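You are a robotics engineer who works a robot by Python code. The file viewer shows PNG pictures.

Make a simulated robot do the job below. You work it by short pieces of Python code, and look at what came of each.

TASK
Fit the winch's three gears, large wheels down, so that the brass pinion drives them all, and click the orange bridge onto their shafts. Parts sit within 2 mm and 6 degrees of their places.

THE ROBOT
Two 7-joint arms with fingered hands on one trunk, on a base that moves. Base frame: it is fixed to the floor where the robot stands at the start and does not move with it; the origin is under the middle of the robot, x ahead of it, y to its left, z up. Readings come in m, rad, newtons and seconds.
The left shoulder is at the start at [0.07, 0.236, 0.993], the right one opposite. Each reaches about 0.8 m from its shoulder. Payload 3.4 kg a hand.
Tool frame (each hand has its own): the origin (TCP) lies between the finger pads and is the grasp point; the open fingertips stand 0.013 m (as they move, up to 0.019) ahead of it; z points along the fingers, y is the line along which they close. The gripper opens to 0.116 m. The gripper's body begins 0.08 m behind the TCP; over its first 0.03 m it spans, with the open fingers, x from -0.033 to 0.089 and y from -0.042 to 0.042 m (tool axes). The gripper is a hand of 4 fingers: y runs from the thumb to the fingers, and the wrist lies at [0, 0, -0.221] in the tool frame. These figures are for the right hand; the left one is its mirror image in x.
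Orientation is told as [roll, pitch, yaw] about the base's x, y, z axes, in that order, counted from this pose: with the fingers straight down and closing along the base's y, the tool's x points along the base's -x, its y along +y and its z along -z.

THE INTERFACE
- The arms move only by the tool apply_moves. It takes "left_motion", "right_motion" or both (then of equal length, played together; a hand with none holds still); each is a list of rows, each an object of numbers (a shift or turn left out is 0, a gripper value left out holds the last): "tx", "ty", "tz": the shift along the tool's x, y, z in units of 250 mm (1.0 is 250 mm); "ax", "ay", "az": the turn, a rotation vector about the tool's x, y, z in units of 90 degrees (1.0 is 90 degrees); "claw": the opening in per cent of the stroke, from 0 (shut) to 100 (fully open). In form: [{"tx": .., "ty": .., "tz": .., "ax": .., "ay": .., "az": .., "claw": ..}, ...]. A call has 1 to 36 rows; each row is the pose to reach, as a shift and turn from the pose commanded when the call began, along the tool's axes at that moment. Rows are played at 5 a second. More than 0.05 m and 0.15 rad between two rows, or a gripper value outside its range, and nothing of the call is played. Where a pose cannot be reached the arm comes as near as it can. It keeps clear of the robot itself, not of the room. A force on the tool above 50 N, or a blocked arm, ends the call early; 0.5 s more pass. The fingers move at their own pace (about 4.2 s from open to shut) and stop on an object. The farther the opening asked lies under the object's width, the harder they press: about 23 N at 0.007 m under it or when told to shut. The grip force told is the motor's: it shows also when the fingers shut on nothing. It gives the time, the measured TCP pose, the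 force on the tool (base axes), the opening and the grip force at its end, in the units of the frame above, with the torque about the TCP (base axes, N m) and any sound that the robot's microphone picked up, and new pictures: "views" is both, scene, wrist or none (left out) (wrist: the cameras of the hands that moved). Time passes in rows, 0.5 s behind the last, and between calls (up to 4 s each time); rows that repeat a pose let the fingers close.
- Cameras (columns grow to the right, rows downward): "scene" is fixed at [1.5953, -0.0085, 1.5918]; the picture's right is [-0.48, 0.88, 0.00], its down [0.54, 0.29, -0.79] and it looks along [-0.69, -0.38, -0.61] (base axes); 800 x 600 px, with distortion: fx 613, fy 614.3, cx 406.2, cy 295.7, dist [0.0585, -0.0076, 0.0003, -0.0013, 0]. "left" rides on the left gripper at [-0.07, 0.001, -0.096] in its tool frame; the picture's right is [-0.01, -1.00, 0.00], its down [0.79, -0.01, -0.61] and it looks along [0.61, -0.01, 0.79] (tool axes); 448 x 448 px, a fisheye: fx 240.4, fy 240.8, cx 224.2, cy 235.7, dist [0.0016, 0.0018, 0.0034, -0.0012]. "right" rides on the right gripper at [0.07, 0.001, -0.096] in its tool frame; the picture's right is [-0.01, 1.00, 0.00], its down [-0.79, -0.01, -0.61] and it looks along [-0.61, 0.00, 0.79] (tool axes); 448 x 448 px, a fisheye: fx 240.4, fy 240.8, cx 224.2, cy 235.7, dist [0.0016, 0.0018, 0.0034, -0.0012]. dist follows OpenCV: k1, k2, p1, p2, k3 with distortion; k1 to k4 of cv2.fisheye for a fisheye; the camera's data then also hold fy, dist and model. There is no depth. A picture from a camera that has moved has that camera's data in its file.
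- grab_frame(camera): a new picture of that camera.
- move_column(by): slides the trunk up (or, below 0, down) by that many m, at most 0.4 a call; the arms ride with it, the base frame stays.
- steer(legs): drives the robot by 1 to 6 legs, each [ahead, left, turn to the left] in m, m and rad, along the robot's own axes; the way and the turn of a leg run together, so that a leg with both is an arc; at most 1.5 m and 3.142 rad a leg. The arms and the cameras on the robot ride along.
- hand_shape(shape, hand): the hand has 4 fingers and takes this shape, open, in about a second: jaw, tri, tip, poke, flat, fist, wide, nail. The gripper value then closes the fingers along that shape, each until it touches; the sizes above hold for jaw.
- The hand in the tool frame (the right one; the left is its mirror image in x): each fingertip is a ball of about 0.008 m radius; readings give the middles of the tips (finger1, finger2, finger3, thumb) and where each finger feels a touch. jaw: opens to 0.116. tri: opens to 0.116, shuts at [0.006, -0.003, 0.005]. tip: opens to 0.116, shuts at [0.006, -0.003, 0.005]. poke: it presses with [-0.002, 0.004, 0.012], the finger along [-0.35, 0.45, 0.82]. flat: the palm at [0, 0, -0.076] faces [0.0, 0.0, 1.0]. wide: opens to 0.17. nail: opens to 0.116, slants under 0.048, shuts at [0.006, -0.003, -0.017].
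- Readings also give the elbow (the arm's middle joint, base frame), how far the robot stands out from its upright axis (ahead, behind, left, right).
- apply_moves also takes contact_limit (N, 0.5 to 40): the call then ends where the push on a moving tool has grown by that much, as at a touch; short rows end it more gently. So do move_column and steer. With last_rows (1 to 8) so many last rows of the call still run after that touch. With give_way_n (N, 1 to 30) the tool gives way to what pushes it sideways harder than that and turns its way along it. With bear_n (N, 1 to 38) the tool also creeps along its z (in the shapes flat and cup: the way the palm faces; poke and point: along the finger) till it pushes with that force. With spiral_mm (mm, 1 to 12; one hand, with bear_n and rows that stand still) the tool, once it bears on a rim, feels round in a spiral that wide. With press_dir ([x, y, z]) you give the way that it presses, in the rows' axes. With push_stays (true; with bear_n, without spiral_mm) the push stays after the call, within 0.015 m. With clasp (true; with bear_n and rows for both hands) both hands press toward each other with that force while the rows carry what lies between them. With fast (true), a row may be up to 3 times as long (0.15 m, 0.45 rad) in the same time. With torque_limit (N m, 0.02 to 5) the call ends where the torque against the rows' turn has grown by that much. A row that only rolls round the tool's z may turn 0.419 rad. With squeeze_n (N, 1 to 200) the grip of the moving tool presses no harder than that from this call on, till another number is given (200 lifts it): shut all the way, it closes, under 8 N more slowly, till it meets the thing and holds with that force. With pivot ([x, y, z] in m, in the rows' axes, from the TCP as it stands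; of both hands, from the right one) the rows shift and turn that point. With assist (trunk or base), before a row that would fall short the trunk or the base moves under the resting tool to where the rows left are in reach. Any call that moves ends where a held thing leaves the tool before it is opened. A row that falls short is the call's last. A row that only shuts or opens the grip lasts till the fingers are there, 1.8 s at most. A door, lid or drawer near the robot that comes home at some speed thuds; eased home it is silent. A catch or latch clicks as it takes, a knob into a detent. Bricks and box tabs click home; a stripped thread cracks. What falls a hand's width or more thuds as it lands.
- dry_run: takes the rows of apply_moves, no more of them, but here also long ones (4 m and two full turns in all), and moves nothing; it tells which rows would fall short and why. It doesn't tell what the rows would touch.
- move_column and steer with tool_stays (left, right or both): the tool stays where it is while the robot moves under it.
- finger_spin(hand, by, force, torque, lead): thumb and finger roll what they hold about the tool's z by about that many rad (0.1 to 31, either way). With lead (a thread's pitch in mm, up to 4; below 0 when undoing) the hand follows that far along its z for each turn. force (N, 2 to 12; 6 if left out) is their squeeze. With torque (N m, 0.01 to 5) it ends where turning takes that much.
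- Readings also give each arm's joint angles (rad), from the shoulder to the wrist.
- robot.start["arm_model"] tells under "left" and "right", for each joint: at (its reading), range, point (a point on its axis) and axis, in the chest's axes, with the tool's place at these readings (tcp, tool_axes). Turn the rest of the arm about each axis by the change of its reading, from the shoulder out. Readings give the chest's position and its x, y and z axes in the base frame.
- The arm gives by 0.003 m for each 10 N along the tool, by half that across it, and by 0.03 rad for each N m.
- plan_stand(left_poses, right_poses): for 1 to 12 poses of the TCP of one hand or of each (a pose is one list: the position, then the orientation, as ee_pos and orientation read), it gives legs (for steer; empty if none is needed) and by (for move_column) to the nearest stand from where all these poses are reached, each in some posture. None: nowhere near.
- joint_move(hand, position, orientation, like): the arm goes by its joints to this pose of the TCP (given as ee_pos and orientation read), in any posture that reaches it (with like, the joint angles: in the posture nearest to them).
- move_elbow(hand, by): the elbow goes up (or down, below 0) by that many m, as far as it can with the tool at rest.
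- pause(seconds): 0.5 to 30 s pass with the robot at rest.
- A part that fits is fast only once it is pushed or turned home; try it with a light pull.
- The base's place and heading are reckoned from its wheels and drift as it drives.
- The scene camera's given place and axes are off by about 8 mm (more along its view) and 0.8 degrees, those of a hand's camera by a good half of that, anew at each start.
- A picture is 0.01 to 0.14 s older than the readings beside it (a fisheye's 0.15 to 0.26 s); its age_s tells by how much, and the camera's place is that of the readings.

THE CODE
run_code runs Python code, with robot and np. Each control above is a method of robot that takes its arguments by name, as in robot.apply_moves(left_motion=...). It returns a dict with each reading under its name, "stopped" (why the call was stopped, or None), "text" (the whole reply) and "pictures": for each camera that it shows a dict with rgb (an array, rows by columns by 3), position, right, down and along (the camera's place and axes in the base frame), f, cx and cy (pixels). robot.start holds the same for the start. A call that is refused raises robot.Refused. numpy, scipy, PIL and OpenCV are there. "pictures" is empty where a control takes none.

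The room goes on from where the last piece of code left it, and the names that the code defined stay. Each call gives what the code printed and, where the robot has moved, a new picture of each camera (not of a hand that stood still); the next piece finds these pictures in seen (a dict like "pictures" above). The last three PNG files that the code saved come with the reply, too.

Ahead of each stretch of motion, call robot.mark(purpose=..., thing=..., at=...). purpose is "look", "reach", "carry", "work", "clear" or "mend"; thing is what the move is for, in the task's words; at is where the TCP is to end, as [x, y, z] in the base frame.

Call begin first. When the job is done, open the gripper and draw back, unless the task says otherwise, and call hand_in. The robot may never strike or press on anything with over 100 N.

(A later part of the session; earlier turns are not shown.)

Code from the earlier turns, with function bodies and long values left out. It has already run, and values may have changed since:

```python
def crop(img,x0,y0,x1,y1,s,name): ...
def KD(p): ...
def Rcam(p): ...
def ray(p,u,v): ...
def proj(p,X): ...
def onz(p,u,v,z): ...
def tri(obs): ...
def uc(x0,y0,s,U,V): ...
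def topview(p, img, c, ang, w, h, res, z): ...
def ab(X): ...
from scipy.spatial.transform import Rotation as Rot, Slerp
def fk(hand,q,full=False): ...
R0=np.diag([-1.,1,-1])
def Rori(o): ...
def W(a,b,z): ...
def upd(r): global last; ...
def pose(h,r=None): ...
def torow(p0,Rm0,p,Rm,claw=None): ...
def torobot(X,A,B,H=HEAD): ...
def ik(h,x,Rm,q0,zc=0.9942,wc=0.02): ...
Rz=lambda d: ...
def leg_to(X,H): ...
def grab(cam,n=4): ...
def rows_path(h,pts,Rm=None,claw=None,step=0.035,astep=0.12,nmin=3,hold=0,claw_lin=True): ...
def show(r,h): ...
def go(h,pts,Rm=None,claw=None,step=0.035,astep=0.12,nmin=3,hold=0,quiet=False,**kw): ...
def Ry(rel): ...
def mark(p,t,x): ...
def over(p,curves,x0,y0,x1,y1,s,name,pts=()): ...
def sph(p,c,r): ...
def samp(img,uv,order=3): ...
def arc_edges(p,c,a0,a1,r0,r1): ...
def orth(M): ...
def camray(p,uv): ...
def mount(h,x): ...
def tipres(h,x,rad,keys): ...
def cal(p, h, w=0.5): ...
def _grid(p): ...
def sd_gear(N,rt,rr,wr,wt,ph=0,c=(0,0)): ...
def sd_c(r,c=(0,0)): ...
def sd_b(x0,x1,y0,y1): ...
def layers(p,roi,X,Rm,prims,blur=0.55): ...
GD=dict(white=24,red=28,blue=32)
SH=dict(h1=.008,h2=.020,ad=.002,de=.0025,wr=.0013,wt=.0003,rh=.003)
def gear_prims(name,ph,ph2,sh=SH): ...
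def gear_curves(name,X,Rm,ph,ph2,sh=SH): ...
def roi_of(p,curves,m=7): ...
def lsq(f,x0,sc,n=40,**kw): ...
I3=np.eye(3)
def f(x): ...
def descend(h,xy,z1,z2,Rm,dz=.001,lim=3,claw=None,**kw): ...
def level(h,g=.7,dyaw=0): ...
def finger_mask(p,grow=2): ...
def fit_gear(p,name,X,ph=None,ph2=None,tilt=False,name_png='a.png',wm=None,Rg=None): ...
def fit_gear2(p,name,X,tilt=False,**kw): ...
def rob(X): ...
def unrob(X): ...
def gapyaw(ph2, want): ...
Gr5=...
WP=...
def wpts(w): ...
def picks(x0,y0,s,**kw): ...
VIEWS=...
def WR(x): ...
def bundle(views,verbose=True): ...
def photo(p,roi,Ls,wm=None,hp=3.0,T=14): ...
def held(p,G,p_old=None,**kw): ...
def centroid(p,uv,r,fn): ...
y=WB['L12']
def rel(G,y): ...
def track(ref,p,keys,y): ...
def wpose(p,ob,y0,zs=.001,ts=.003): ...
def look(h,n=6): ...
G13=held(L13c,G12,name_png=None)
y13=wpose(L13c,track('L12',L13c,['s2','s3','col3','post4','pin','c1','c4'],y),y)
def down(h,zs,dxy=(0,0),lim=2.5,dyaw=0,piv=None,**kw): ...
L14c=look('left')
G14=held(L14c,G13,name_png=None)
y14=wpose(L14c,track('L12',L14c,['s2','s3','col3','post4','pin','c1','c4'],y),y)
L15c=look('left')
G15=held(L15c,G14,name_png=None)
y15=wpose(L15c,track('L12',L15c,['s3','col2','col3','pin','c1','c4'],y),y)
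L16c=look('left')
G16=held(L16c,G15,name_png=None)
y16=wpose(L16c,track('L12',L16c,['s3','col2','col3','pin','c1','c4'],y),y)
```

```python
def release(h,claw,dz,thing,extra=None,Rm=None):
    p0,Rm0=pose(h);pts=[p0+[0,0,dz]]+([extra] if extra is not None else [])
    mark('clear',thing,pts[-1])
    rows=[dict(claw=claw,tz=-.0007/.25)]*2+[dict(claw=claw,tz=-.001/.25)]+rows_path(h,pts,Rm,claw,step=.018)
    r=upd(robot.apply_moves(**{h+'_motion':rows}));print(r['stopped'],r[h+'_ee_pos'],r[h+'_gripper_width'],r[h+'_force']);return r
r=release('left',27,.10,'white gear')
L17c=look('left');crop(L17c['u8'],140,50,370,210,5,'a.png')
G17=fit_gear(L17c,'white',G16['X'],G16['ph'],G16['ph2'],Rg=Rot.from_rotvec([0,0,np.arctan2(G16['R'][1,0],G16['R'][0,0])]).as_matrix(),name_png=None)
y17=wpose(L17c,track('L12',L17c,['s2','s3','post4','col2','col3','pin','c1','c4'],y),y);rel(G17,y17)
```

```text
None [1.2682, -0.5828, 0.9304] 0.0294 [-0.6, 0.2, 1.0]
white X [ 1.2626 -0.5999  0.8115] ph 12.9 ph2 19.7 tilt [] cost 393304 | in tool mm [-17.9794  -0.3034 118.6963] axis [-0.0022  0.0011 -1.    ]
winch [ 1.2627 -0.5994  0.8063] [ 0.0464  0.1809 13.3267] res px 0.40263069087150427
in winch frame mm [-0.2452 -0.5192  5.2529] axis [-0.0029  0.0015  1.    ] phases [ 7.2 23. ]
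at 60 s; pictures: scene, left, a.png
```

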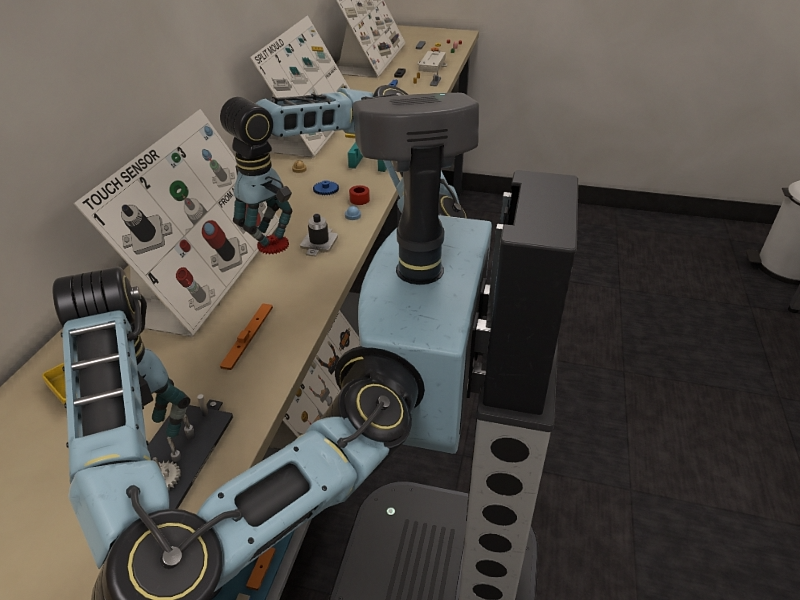

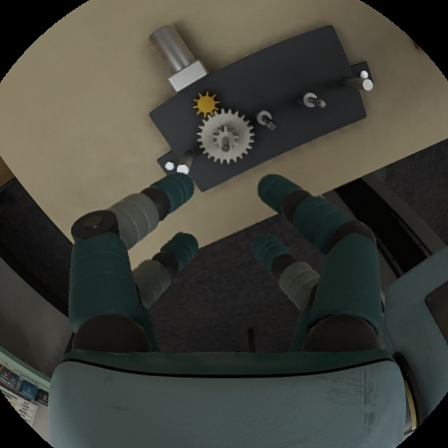

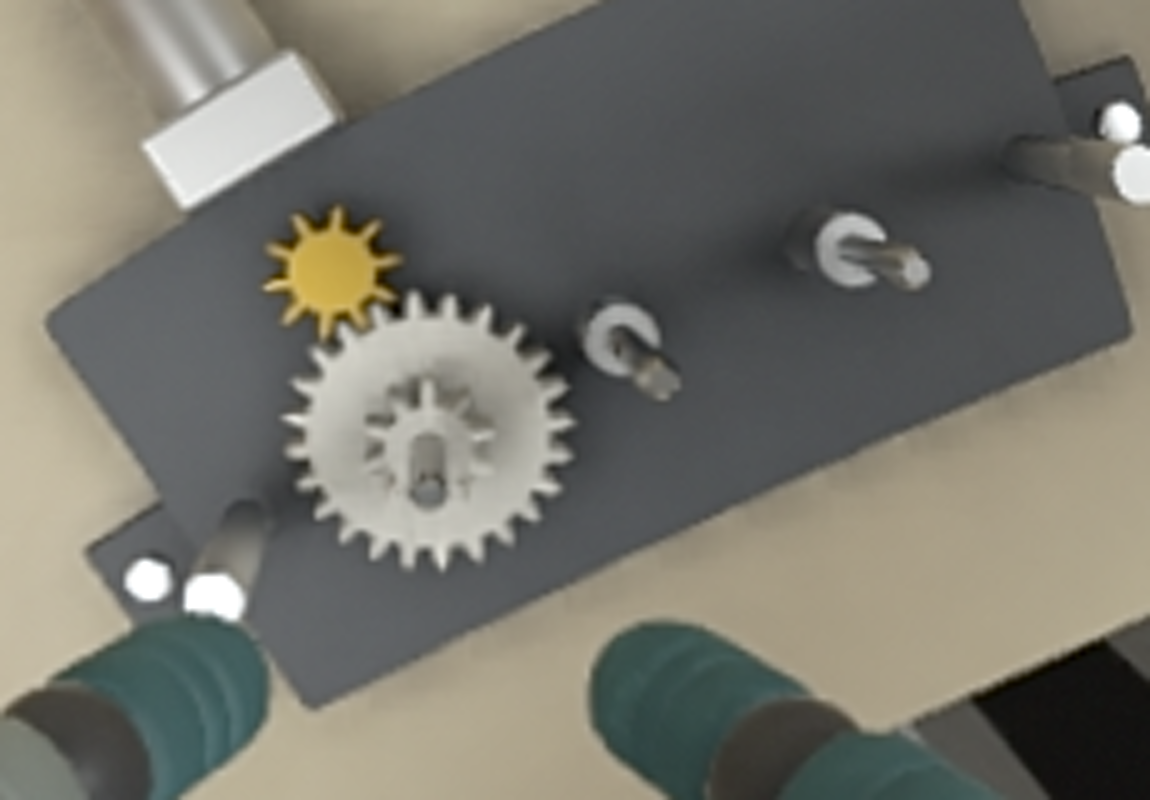

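```python
def tooth_world(G,k='ph'):
    d=G['R']@[np.cos(G[k]),np.sin(G[k]),0];return np.arctan2(d[1],d[0])
def mesh_yaw(G,p,y,pin_phase,want):
    N=GD[G['name']];gap=(pin_phase+18-180+18)%36-18        # gap nearest to the -x direction, degrees off it
    tgt=y[5]+np.radians(-gap*10/N);yaw0=Rot.from_matrix(p['RT']@R0).as_euler('xyz')[2]
    yw=yaw0+tgt-tooth_world(G);P_=2*np.pi/N;return want+(yw-want+P_/2)%P_-P_/2
s2=y17[:3]+WR(y17)@wpts(WP)['s2'];print(rob(s2))
mark('carry','red gear',s2+[0,0,-.015])
r=upd(robot.steer(legs=[[0,.25,0]]));print(r['stopped'],r['robot x, y, heading'],r['right_gripper_width'])
R6c=look('right');Gr6=held(R6c,Gr5,name_png=None)
crop(R6c['u8'],224,0,448,224,4,'a.png')
S4=grab('scene',8);crop(S4['u8'],80,385,240,535,6,'b.png')
```

```text
[0.3787 0.2086 0.8554]
None [1.1765, -0.229, -1.332] 0.0163
red X [ 1.0642 -0.6502  0.9203] ph 0.3 ph2 6.2 tilt [-0.2881 -0.1719] cost 515904 | in tool mm [18.7247 -0.4394 22.8979] axis [ 0.0043  0.0145 -0.9999]
at 62 s; pictures: scene, right, left, a.png, b.png
```

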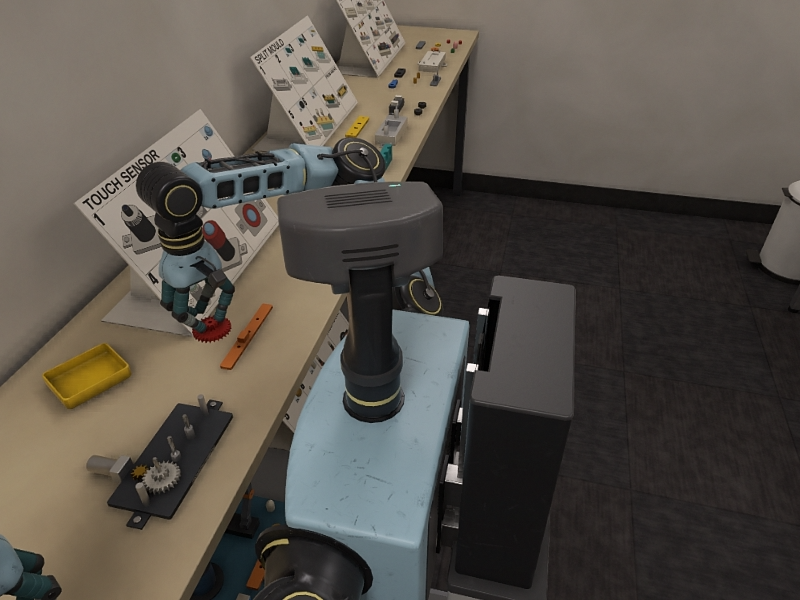

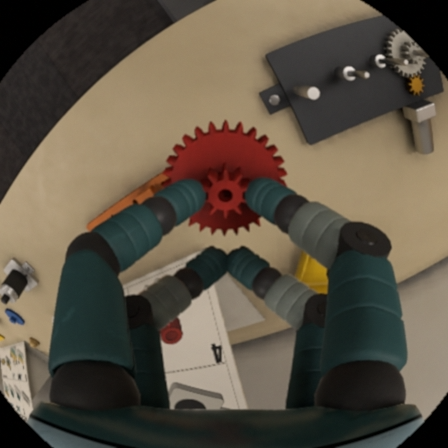

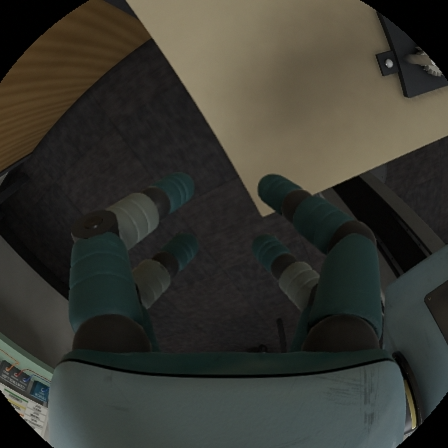

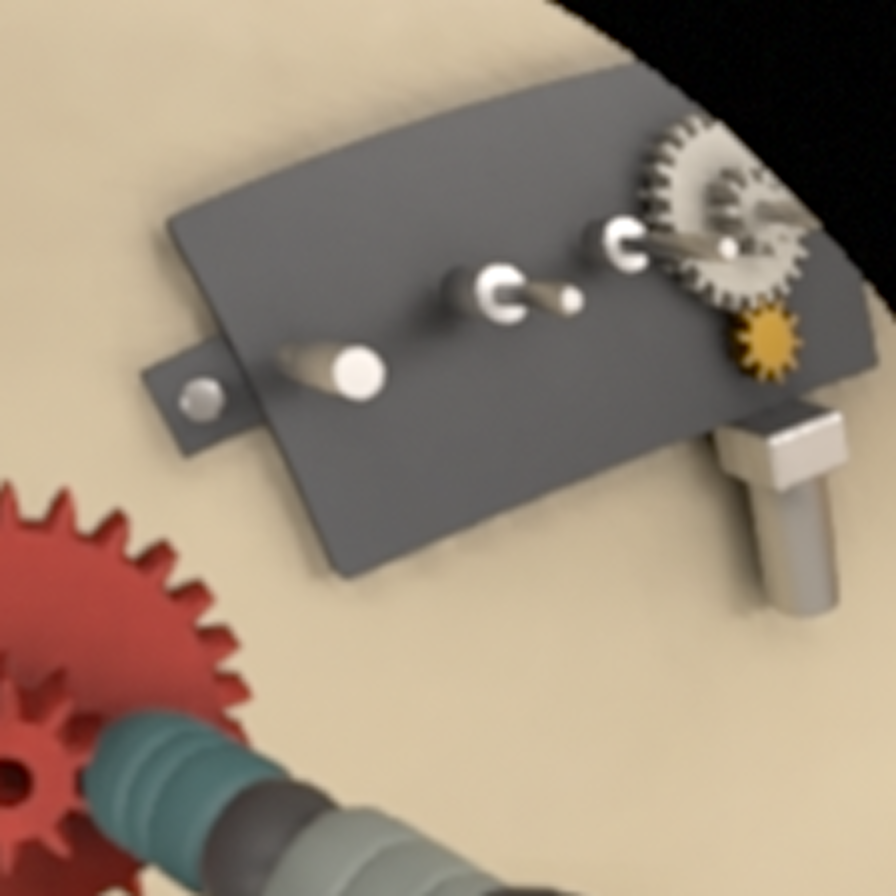

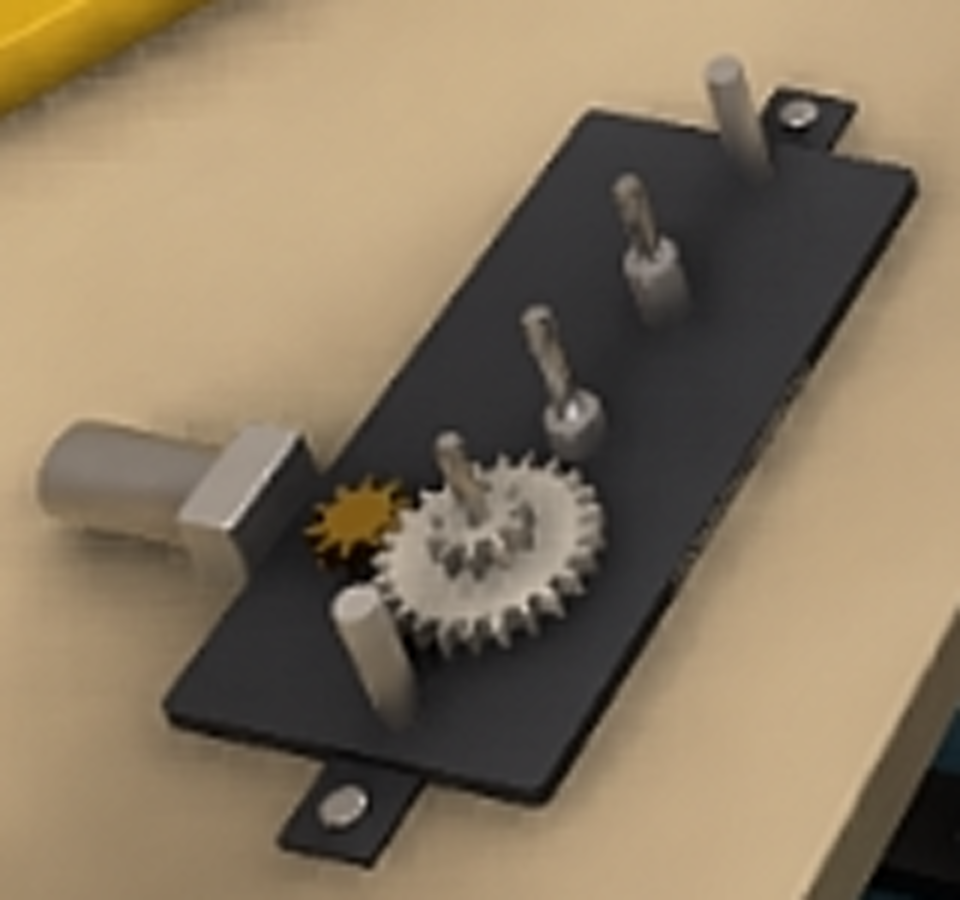

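```python
VIEWS['R6']=(R6c,picks(224,0,4,post4=(358,373),s3=(570,299),s2=(728,247),col3=(503,294),col2=(627,243),pin=(770,342),c1=(168,219),c2=(345,580),c4=(880,363)),[1.26,-.6,.806],13.)
WB=bundle(VIEWS,verbose=False);y=WB['R6'];print(y[:3],np.degrees(y[3:]))
def height_on_shaft(p,y,name,k,ph,ph2,zs,wm=None):
    Rw=WR(y);b=wpts(WP)[k]*[1,1,0];roi=roi_of(p,gear_curves(name,y[:3]+Rw@(b+[0,0,np.mean(zs)]),Rw,0,0),9)
    def pr_(z): return gear_prims(name,np.radians(ph),np.radians(ph2))[:2]+[(sd_c(.0027),SH['h2'],WP['hs']-z,12)]
    c=[np.sum(photo(p,roi,layers(p,roi,y[:3]+Rw@(b+[0,0,z]),Rw,pr_(z)),wm)**2) for z in zs];return zs[int(np.argmin(c))]*1000
zw=height_on_shaft(S4,WB['S0'],'white','s1',7.1,24,np.arange(0,.012,.00025));print('white bottom above plate',zw,'collar',WP['c1']*1000)
if zw<4.5:
    yw=mesh_yaw(Gr6,R6c,y,24.,y[5]-np.radians(120));Rm=Rori([0,0,yw]);print('yaw rel winch',np.degrees(yw-y[5])+90)
    top=y[:3]+WR(y)@wpts(WP)['s2'];tg=top+[0,0,.012]-Rm@Gr6['Xt']
    mark('carry','red gear',tg-[0,0,.05])
    r=go('right',[tg+[0,0,.025],tg],Rm,step=.025,quiet=True);print(r['stopped'],r['right_ee_pos'],r['right_orientation'],r['right_joint angles'])
    R7c=look('right',8);Gr7=held(R7c,Gr6,name_png=None);crop(R7c['u8'],50,60,230,200,6,'a.png');crop(R7c['u8'],220,40,400,200,6,'b.png')
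```

```text
{'d1': 38.45, 'd2': 42.48, 'dp': 34.5, 'p0': 39.37, 'p4': 45.75, 'hs': 49.24, 'hp': 42.26, 'c1': 2.07, 'dc': 9.1, 'hb': 9.14, 'xa': 50.7, 'xb': -138.2, 'ya': 41.79, 'yb': -55.38}
[ 1.2628 -0.6004  0.8049] [-0.4221 -0.1292 13.3449]
white bottom above plate 2.2500000000000004 collar 2.0714254089335866
yaw rel winch -26.588690828610254
None [1.2221, -0.6283, 0.8898] [0.003, -0.003, -1.801] [2.128, 0.48, -1.787, 1.859, 2.051, -1.487, 0.206]
red X [ 1.2248 -0.6102  0.8669] ph 0.2 ph2 6.4 tilt [0.0218 0.2832] cost 743205 | in tool mm [18.8345 -0.4812 22.7357] axis [ 0.005   0.0194 -0.9998]
at 65 s; pictures: scene, right, a.png, b.png
```

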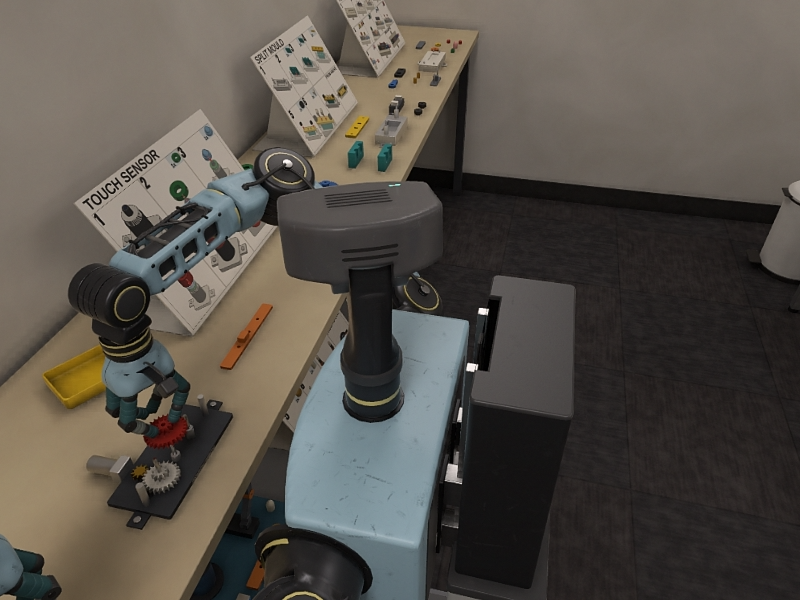

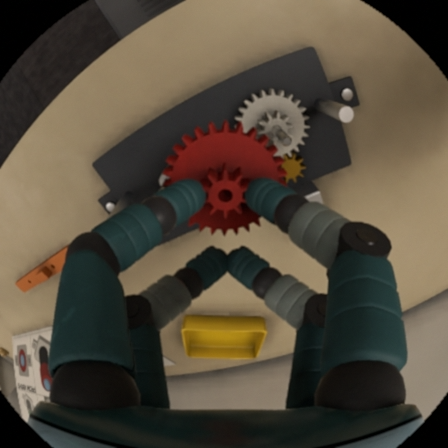

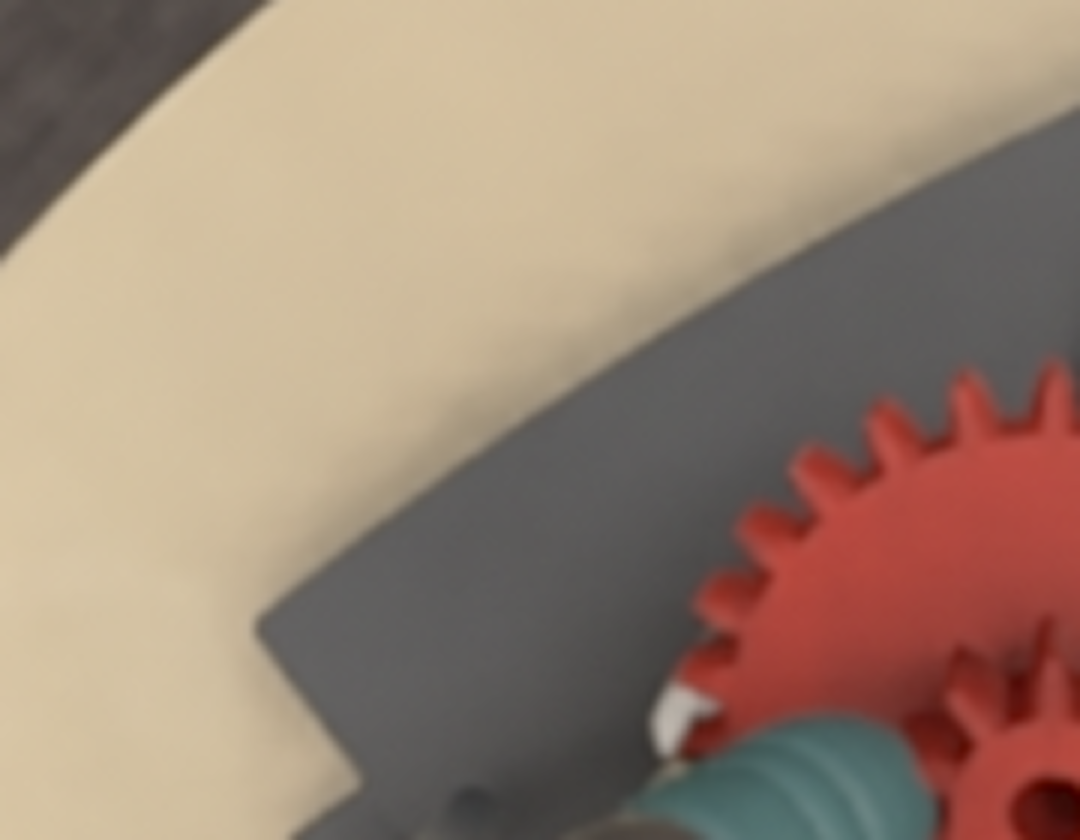

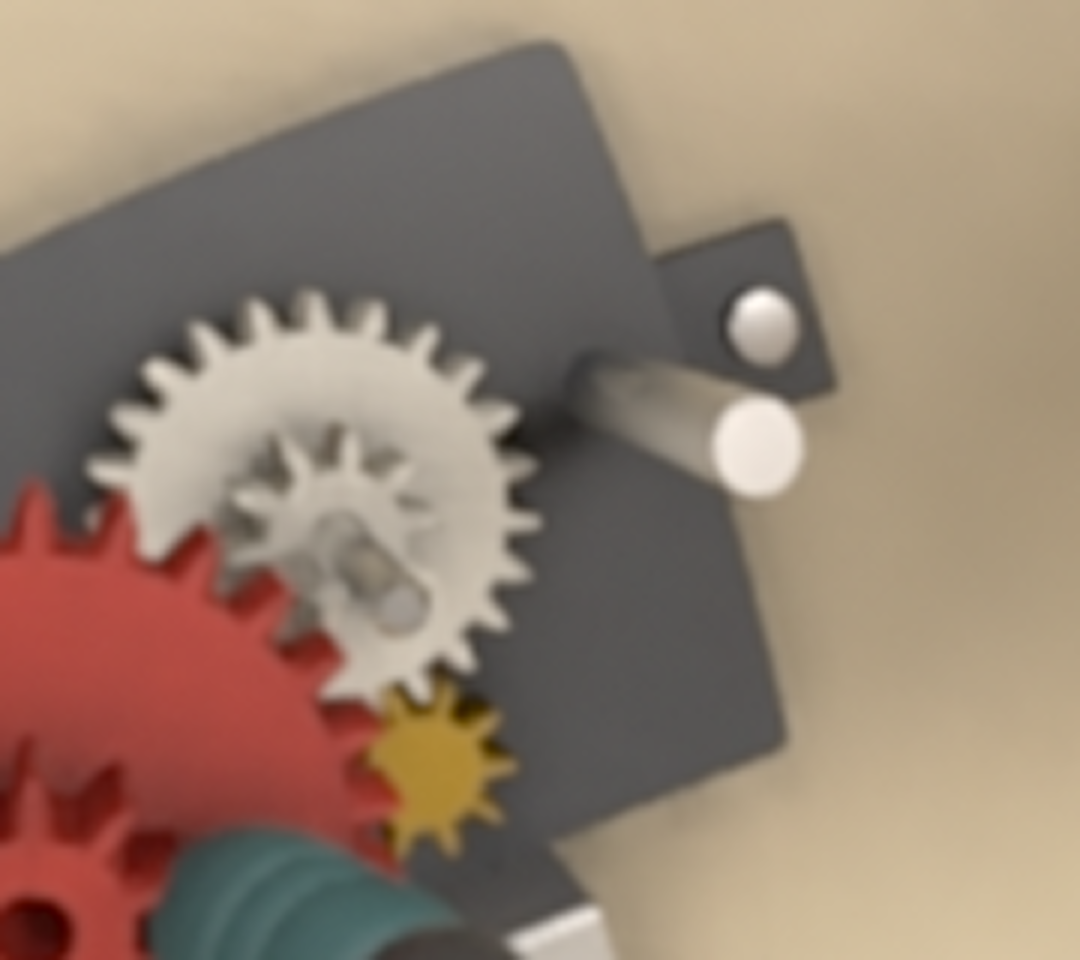

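```python
ob=picks(220,40,6,s1=(403,607),post0=(757,448),pin=(427,767),c3=(561,36),c4=(788,746));ob['c1']=uc(50,60,6,251,627)
VIEWS['R7']=(R7c,ob,[1.262,-.6,.806],13.)
WB=bundle(VIEWS,verbose=False);y=WB['R7'];print(y[:3],np.degrees(y[3:]),{k:np.round(proj(R7c,WR(y)@wpts(WP)[k]+y[:3])[0]-ob[k],1).tolist() for k in ob})
rel(Gr7,y);top=y[:3]+WR(y)@wpts(WP)['s2'];d=top-Gr7['X']+[0,0,.003];print(d)
if np.hypot(*d[:2])<.004:
    p0,Rm0=pose('right');r=go('right',[p0+d],step=.005,quiet=True);print(r['right_ee_pos'],r['right_force'],r['stopped'])
    R8c=look('right');Gr8=held(R8c,Gr7,name_png=None);y8=wpose(R8c,track('R7',R8c,['s1','post0','pin','c1','c3','c4'],y),y);rel(Gr8,y8)
```

```text
{'d1': 38.51, 'd2': 42.58, 'dp': 34.45, 'p0': 39.38, 'p4': 45.84, 'hs': 48.71, 'hp': 41.91, 'c1': 1.82, 'dc': 9.02, 'hb': 8.86, 'xa': 50.64, 'xb': -138.44, 'ya': 41.52, 'yb': -55.41}
[ 1.261  -0.6017  0.8059] [-0.2476 -0.1305 13.131 ] {'s1': [0.2, 0.2], 'post0': [-0.0, -0.1], 'pin': [-0.2, 0.3], 'c3': [-0.3, 0.0], 'c4': [0.2, -0.3], 'c1': [-0.0, -0.3]}
in winch frame mm [-37.076   -0.3343  61.0097] axis [ 0.0188 -0.0049  0.9998] phases [10.9 27.4]
[-0.0014 -0.0001 -0.0093]
[1.2213, -0.6281, 0.8807] [-0.5, 0.0, -0.2] None
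red X [ 1.2231 -0.6103  0.8574] ph 0.2 ph2 6.5 tilt [-0.0083  0.022 ] cost 649485 | in tool mm [18.8033 -0.4526 22.7455] axis [ 0.0053  0.0198 -0.9998]
winch [ 1.2608 -0.6017  0.8042] [-0.1913 -0.1855 13.1115] res px 0.30945349793103105
in winch frame mm [-38.5683  -0.0246  53.2155] axis [ 0.0198 -0.0048  0.9998] phases [11.  27.6]
at 66 s; pictures: scene, right
```

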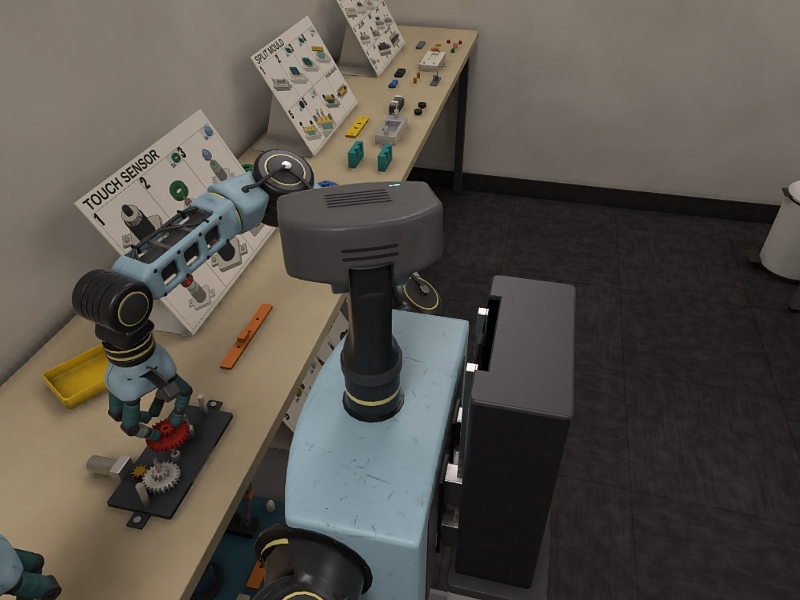

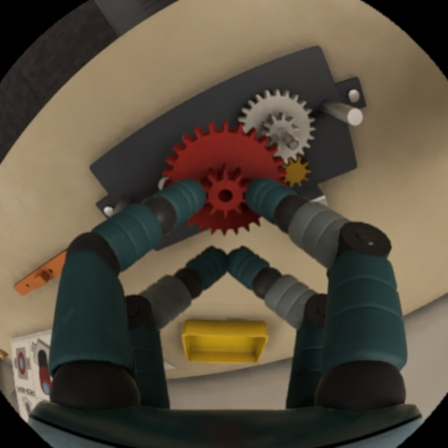

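```python
mark('carry','red gear',pose('right')[0]-[0,0,.042])
r=down('right',list(range(1,11))+list(range(12,32,2))+list(range(31,47)),lim=3.5)
R9c=look('right');Gr9=held(R9c,Gr8,name_png=None);y9=wpose(R9c,track('R7',R9c,['s1','post0','pin','c1','c3','c4'],y),y);rel(Gr9,y9)
crop(R9c['u8'],140,90,360,270,4,'a.png')
```

```text
stopped in row 34 (right hand): the force on the tool changed by as much as was asked; the commanded pose now lies on the row's line, as far along as the tool got | [1.2206, -0.6276, 0.8417] F [1.9, 0.9, 2.1] w 0.0162 touch [[0.0188, 0.0129, 0.0056], None, None, [0.0179, -0.0122, 0.0048]] []
red X [ 1.2232 -0.6098  0.8194] ph 0.0 ph2 6.6 tilt [-0.4168  0.1725] cost 563861 | in tool mm [19.0093 -0.387  21.953 ] axis [ 0.013   0.021  -0.9997]
drop s1 0.38
drop pin 0.55
winch [ 1.2615 -0.601   0.8079] [-0.2538  0.0129 13.0809] res px 0.23313965885489552
in winch frame mm [-39.279    0.0466  11.4579] axis [ 0.0206 -0.0001  0.9998] phases [10.7 27.6]
at 73 s; pictures: scene, right, a.png
```

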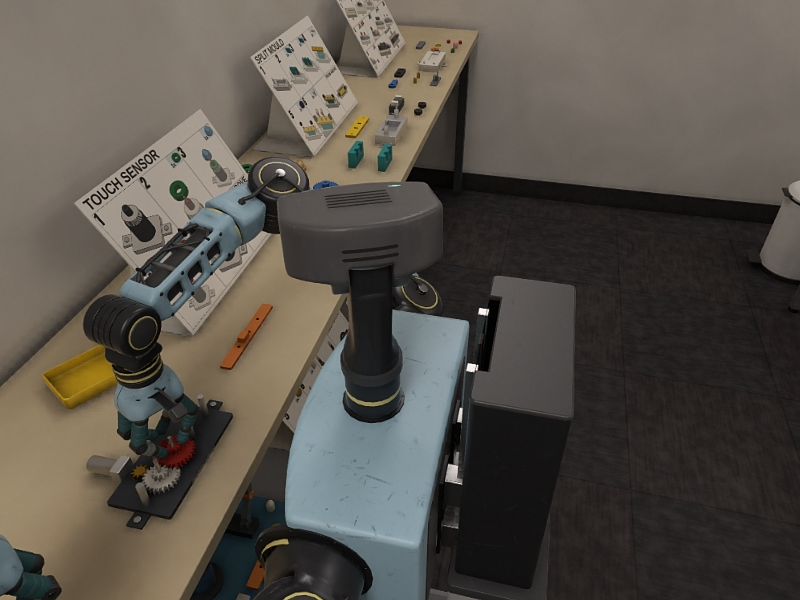

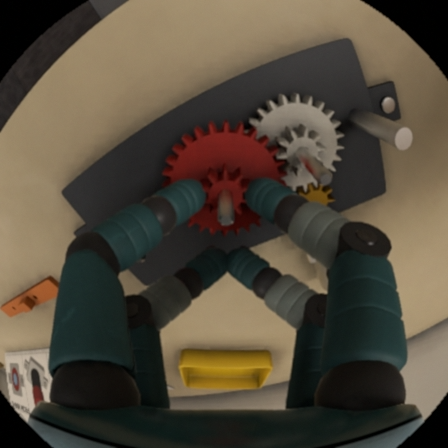

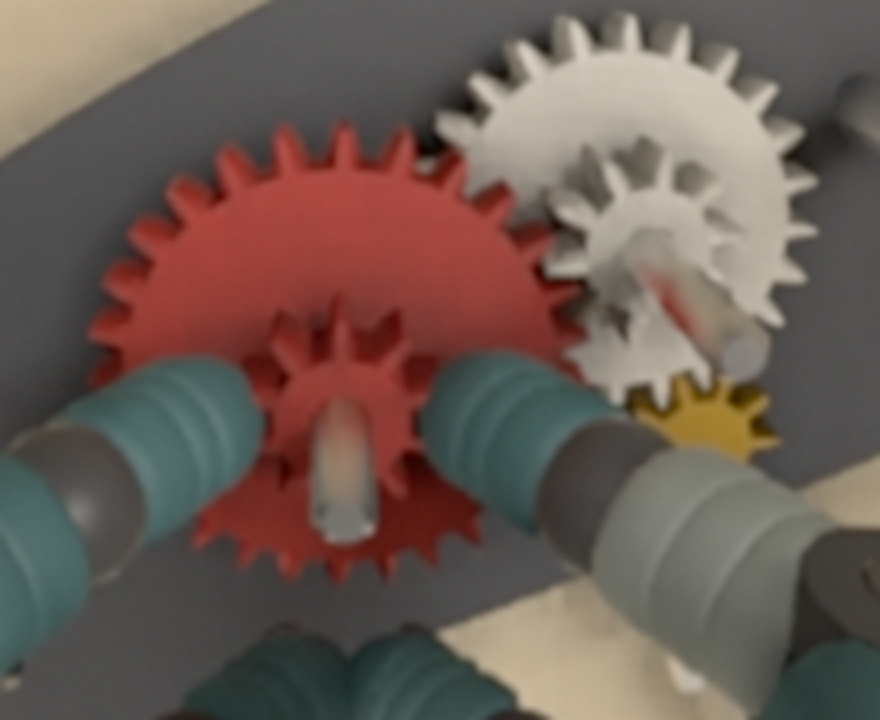

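```python
r=release('right',27,.10,'red gear',extra=unrob([.42,-.25,.945]))
S5=grab('scene',8);crop(S5['u8'],110,400,220,510,8,'a.png')
zr=height_on_shaft(S5,WB['S0'],'red','s2',10.7,27.6,np.arange(.008,.022,.00025));print('red bottom',zr,'collar',(WP['c1']+WP['dc'])*1000)
gb=np.array([.3993,-.8716,.8]);print(rob(gb))
if zr<13:
    dy=rob(gb)[1]+.245;mark('reach','blue gear',gb+[0,0,.022])
    r=upd(robot.steer(legs=[[0,float(dy),0]]));print(r['stopped'],r['robot x, y, heading'])
```

```text
None [1.0313, -0.6963, 0.9443] 0.0318 [-0.2, -0.2, 1.1]
red bottom 11.500000000000004 collar 10.83802487151849
[ 0.4406 -0.9072  0.8   ]
None [0.5349, -0.39, -1.321]
at 83 s; pictures: scene, right, left, a.png
```

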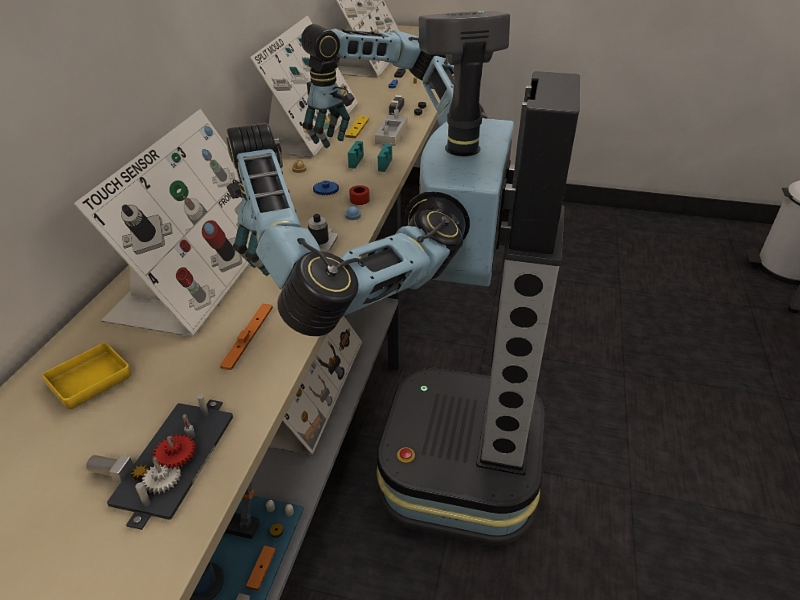

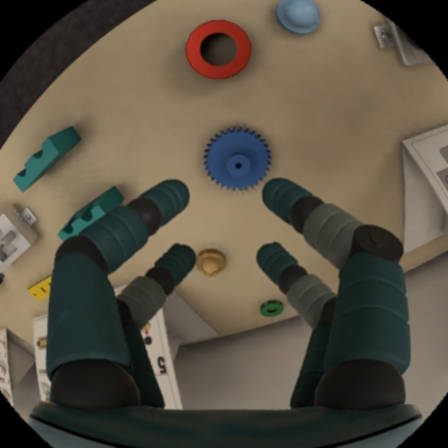

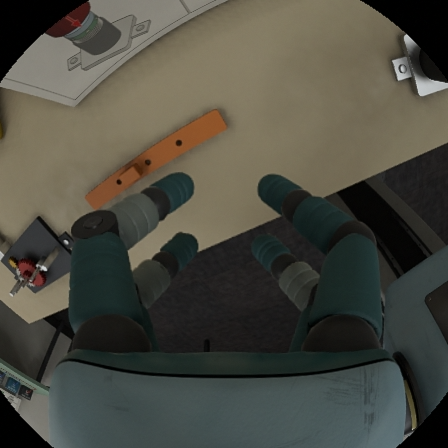

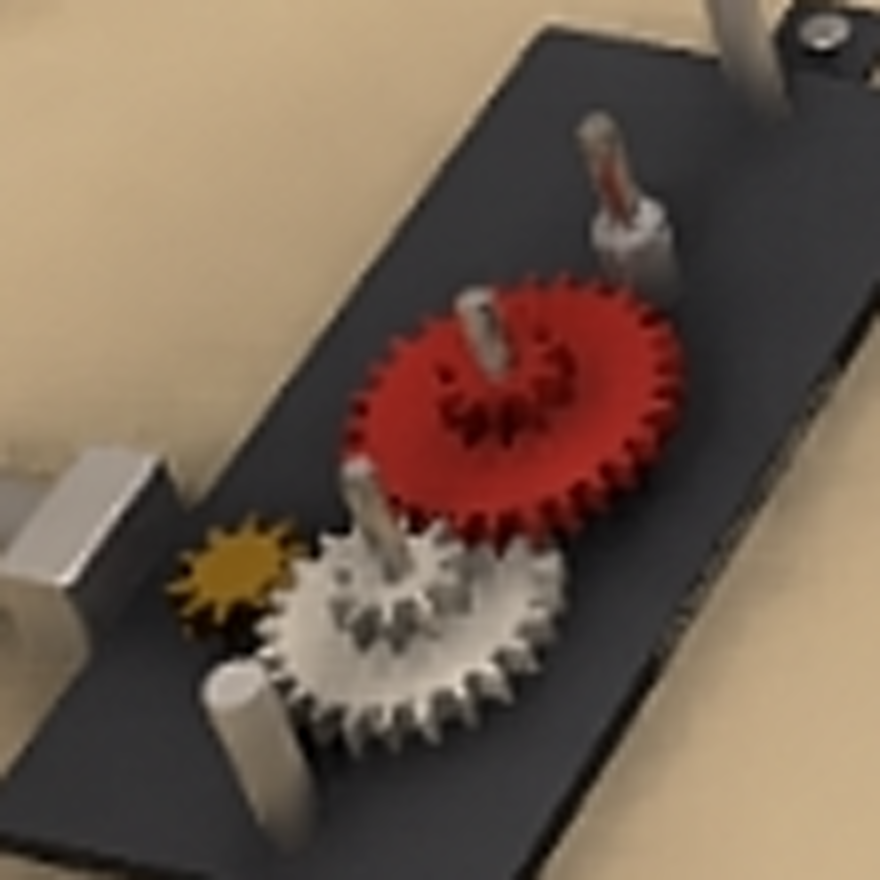

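```python
R10c=look('right');L18c=look('left')
dark=lambda I:-I.sum(2)
gb=onz(R10c,*centroid(R10c,(238.5,165.5),5,dark),.821)
H3=onz(L18c,*centroid(L18c,(178.5,142.5),5,dark),.804);H2=onz(L18c,*centroid(L18c,(148,162),4.5,dark),.804);H1=onz(L18c,*centroid(L18c,(118.5,181.5),4.5,dark),.804)
print(gb,H3,H2,H1,np.linalg.norm(H3-H2),np.linalg.norm(H2-H1));ba=np.arctan2(*(H1-H3)[[1,0]]);print(np.degrees(ba))
RmR=level('right');tR=gb-RmR@[.0188,0,0];tR[2]=.848
RmL=Rori([0,0,ba-np.pi]);kn=H2+(H1-H2)*.43;tL=kn-RmL@[-.0189,0,0];tL[2]=.848
print(rob(tL),rob(tR))
mark('reach','blue gear and orange bridge',[tR[0],tR[1],.822])
a=rows_path('left',[tL+[0,0,.03],tL],RmL,22,nmin=13);b=rows_path('right',[tR],RmR,25,nmin=13);print(len(a),len(b))
r=upd(robot.apply_moves(left_motion=a,right_motion=b));print(r['stopped'],r['left_ee_pos'],r['left_orientation'],r['left_joint angles'],r['right_ee_pos'],r['right_orientation'])
R11c=look('right');L19c=look('left')
SH['hub']=.009
X=gb-[0,0,.021];Gb=fit_gear2(R11c,'blue',X,name_png='a.png');crop(L19c['u8'],150,10,300,290,4,'b.png')
```

```text
[ 0.4035 -0.8769  0.821 ] [ 0.9126 -0.7036  0.804 ] [ 0.9508 -0.6945  0.804 ] [ 0.9911 -0.6852  0.804 ] 0.03923965373782808 0.041427853049572146
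13.216584933560522
[0.3986 0.3644 0.848 ] [ 0.4561 -0.2562  0.848 ]
13 13
None [0.9859, -0.6865, 0.8476] [-0.001, -0.001, -2.908] [1.817, 1.449, -1.587, 2.014, -1.443, 1.763, -2.581] [0.3997, -0.8956, 0.8483] [0.003, -0.003, -1.79]
blue X [ 0.403  -0.8761  0.7992] ph 3.8 ph2 0.0 tilt [] cost 244339 | in tool mm [20.7531  0.1005 48.1525] axis [-0.002   0.0026 -1.    ]
blue X [ 0.403  -0.8761  0.7991] ph 3.7 ph2 0.0 tilt [] cost 241730 | in tool mm [20.7414  0.0921 48.2487] axis [-0.002   0.0026 -1.    ]
at 86 s; pictures: scene, right, left, a.png, b.png
```

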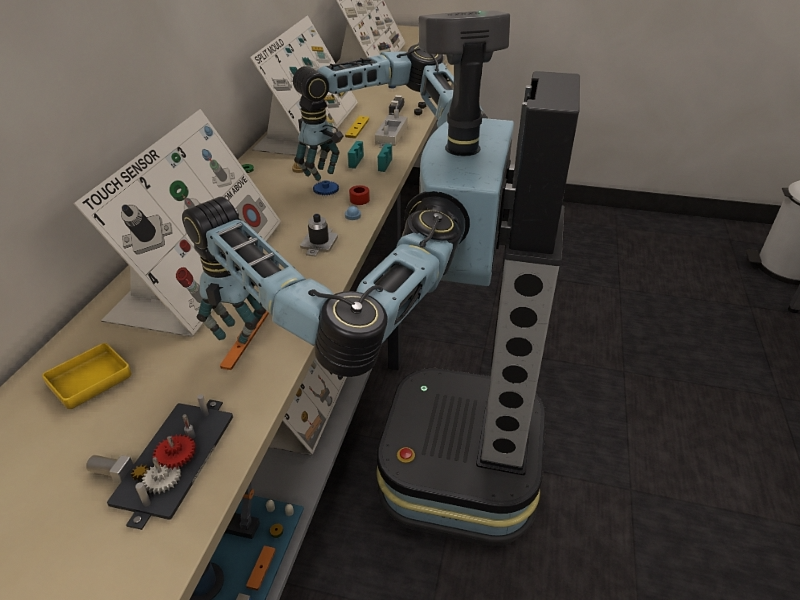

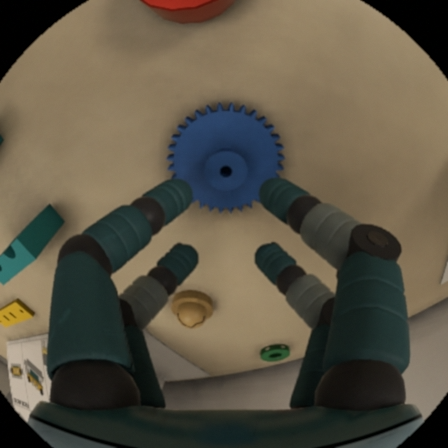

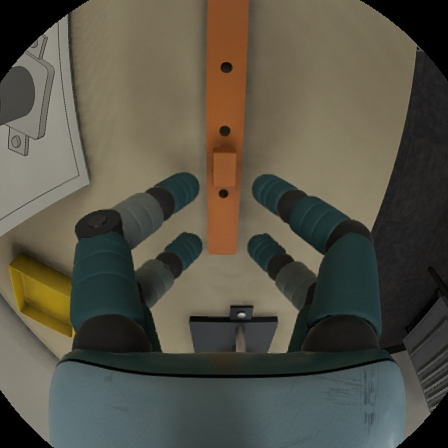

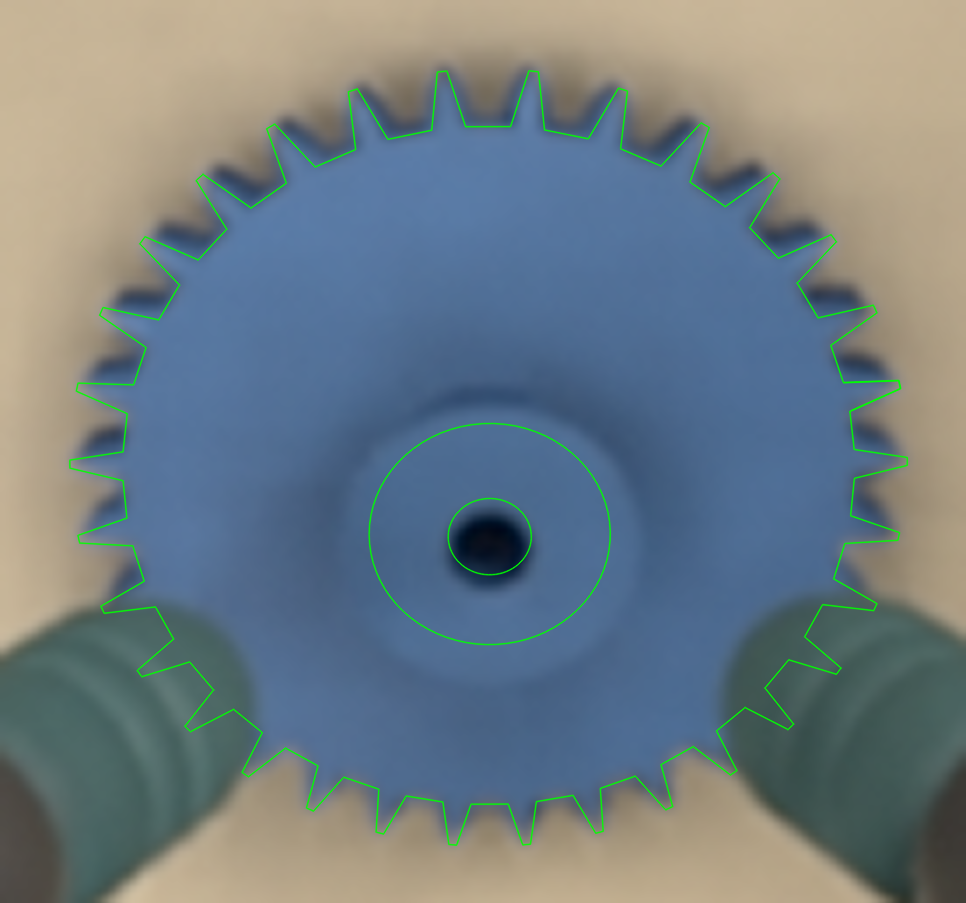

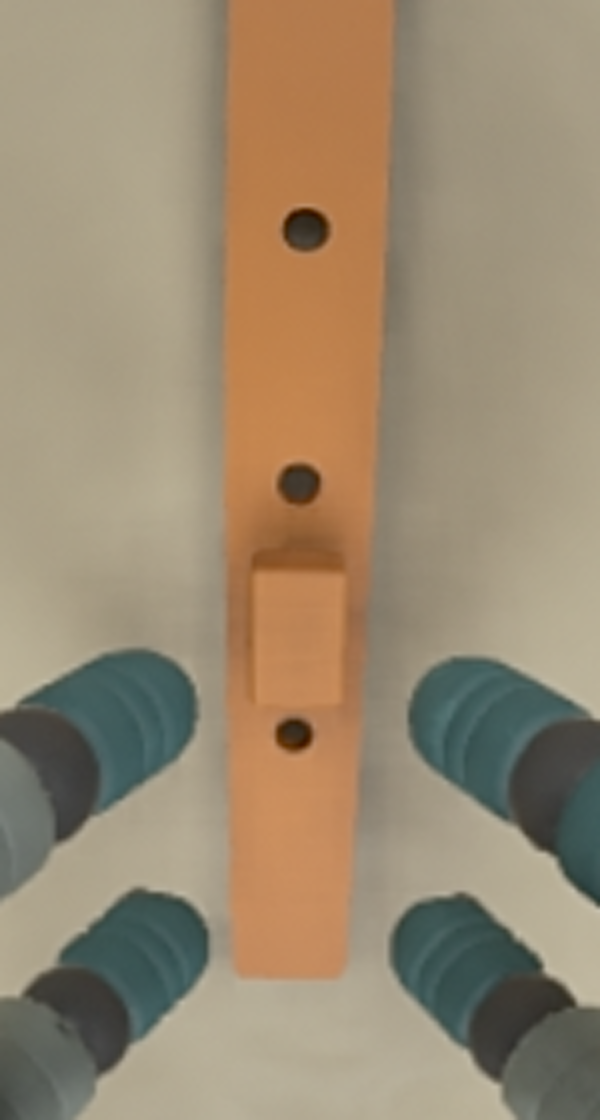

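```python
SHB=dict(SH,hub=.011,h2=.021)
_gp,_gc=gear_prims,gear_curves
def gear_prims(name,ph,ph2,sh=None): return _gp(name,ph,ph2,sh or (SHB if name=='blue' else SH))
def gear_curves(name,X,Rm,ph,ph2,sh=None): return _gc(name,X,Rm,ph,ph2,sh or (SHB if name=='blue' else SH))
roi=roi_of(R11c,gear_curves('blue',Gb['X'],I3,0,0),9);wm=finger_mask(R11c)
x,c=lsq(lambda x:photo(R11c,roi,layers(R11c,roi,x[:3],I3,gear_prims('blue',x[3],0,dict(SHB,hub=x[4],h2=x[5]))),wm),[*Gb['X'],Gb['ph'],.011,.021],[.001]*3+[.03,.001,.001]);print(x,c)
SHB.update(hub=x[4],h2=x[5]);Gb=fit_gear(R11c,'blue',x[:3],x[3],0,name_png=None)
hb=[centroid(L19c,uc(150,10,4,*U),r_,lambda I:-I[...,0]) for U,r_ in (((305,230),8),((298,484),7.5),((293,734),6.5))]
for z in (.803,.805):
    Hs=[onz(L19c,*u,z) for u in hb];print(z,[L19c['RT'].T@(h-L19c['T'])*1000 for h in Hs],np.linalg.norm(np.diff(Hs,axis=0),axis=1))
for z in (.816,.819,.822): print(z,[L19c['RT'].T@(onz(L19c,*uc(150,10,4,*U),z)-L19c['T'])*1000 for U in ((251,568),(346,570),(341,704),(254,703))])
print([L19c['RT'].T@(onz(L19c,*uc(150,10,4,*U),.804)-L19c['T'])*1000 for U in ((300,550),(236,978),(346,978))])
p0,Rm0=pose('right');gb=p0+Rm0@Gb['Xt'];Rm=level('right');tg=gb-Rm@[.0187,0,0]
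mark('reach','blue gear',[tg[0],tg[1],.822])
r=descend('right',tg,.826,.816,Rm,dz=.0008,lim=1.5,claw=25)
R12c=look('right');Gb2=fit_gear(R12c,'blue',Gb['X'],Gb['ph'],0,tilt=True)
```

```text
[ 0.403  -0.8761  0.7989  0.0654  0.011   0.0207] 198775.65558215615
blue X [ 0.403  -0.8761  0.7989] ph 3.7 ph2 0.0 tilt [] cost 198775 | in tool mm [20.7389  0.0903 48.4806] axis [-0.002   0.0026 -1.    ]
0.803 [array([-77.2884,   0.864 ,  44.3515]), array([-38.5782,   1.047 ,  44.2632]), array([ 4.2165,  1.0562, 44.1656])] [0.0387 0.0428]
0.805 [array([-77.2035,   0.8804,  42.3513]), array([-39.0282,   1.0609,  42.2642]), array([ 3.1753,  1.07  , 42.1679])] [0.0382 0.0422]
0.816 [array([-29.1132,   7.6428,  31.2398]), array([-29.0544,  -5.7503,  31.2432]), array([-7.7719, -5.8713, 31.1947]), array([-7.71  ,  7.2608, 31.1911])]
0.819 [array([-30.0701,   7.5155,  28.242 ]), array([-30.0127,  -5.5726,  28.2453]), array([-9.2147, -5.6909, 28.1979]), array([-9.1543,  7.1422, 28.1944])]
0.822 [array([-31.027 ,   7.3883,  25.2442]), array([-30.971 ,  -5.395 ,  25.2475]), array([-10.6575,  -5.5105,  25.2012]), array([-10.5985,   7.0237,  25.1977])]
[array([-28.3136,   0.679 ,  43.2398]), array([58.5241, 11.8293, 43.0389]), array([ 58.1452, -10.2779,  43.0456])]
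t 89.0 stopped stopped in row 12 (right hand): the force on the tool changed by as much as was asked; the commanded pose now lies on the row's line, as far along as the tool got
  right_ee_pos [0.3991, -0.894, 0.8213]
  right_orientation [0.003, -0.003, -1.79]
  right_force [-0.2, 0.0, 0.5]
  right_moment [0.01, -0.02, -0.03]
  right_gripper_width 0.0288
  right_finger_force 0.1
  right_shape tri
  right_fingertips [[0.0193, 0.0215, 0.0045], [-0.0182, 0.0233, 0.0048], [-0.0189, -0.0233, 0.0051], [0.0189, -0.0223, 0.0049]]
  right_touch [[0.0187, 0.0246, 0.0139], None, None, [0.0184, -0.024, 0.0144]]
  right_joint angles [1.988, 1.044, -1.909, 1.902, 1.773, -1.525, -0.279]
  right_elbow [0.144, -0.7219, 1.0513]
  right joints allow a turn about the tool's z of [3.316, -2.618]
  robot x, y, heading [0.535, -0.39, -1.321]
  chest position [0.5353, -0.3946, 0.9942]
  stopped in row 12 (right hand) the force on the tool changed by as much as was asked; the commanded pose now lies on the row's line, as far along as the tool got
blue X [ 0.4029 -0.8767  0.7986] ph 3.8 ph2 0.0 tilt [-0.4724  0.1275] cost 333587 | in tool mm [18.4573  0.2498 22.1382] axis [ 0.0063  0.004  -1.    ]
at 89 s; pictures: scene, right, a.png
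```

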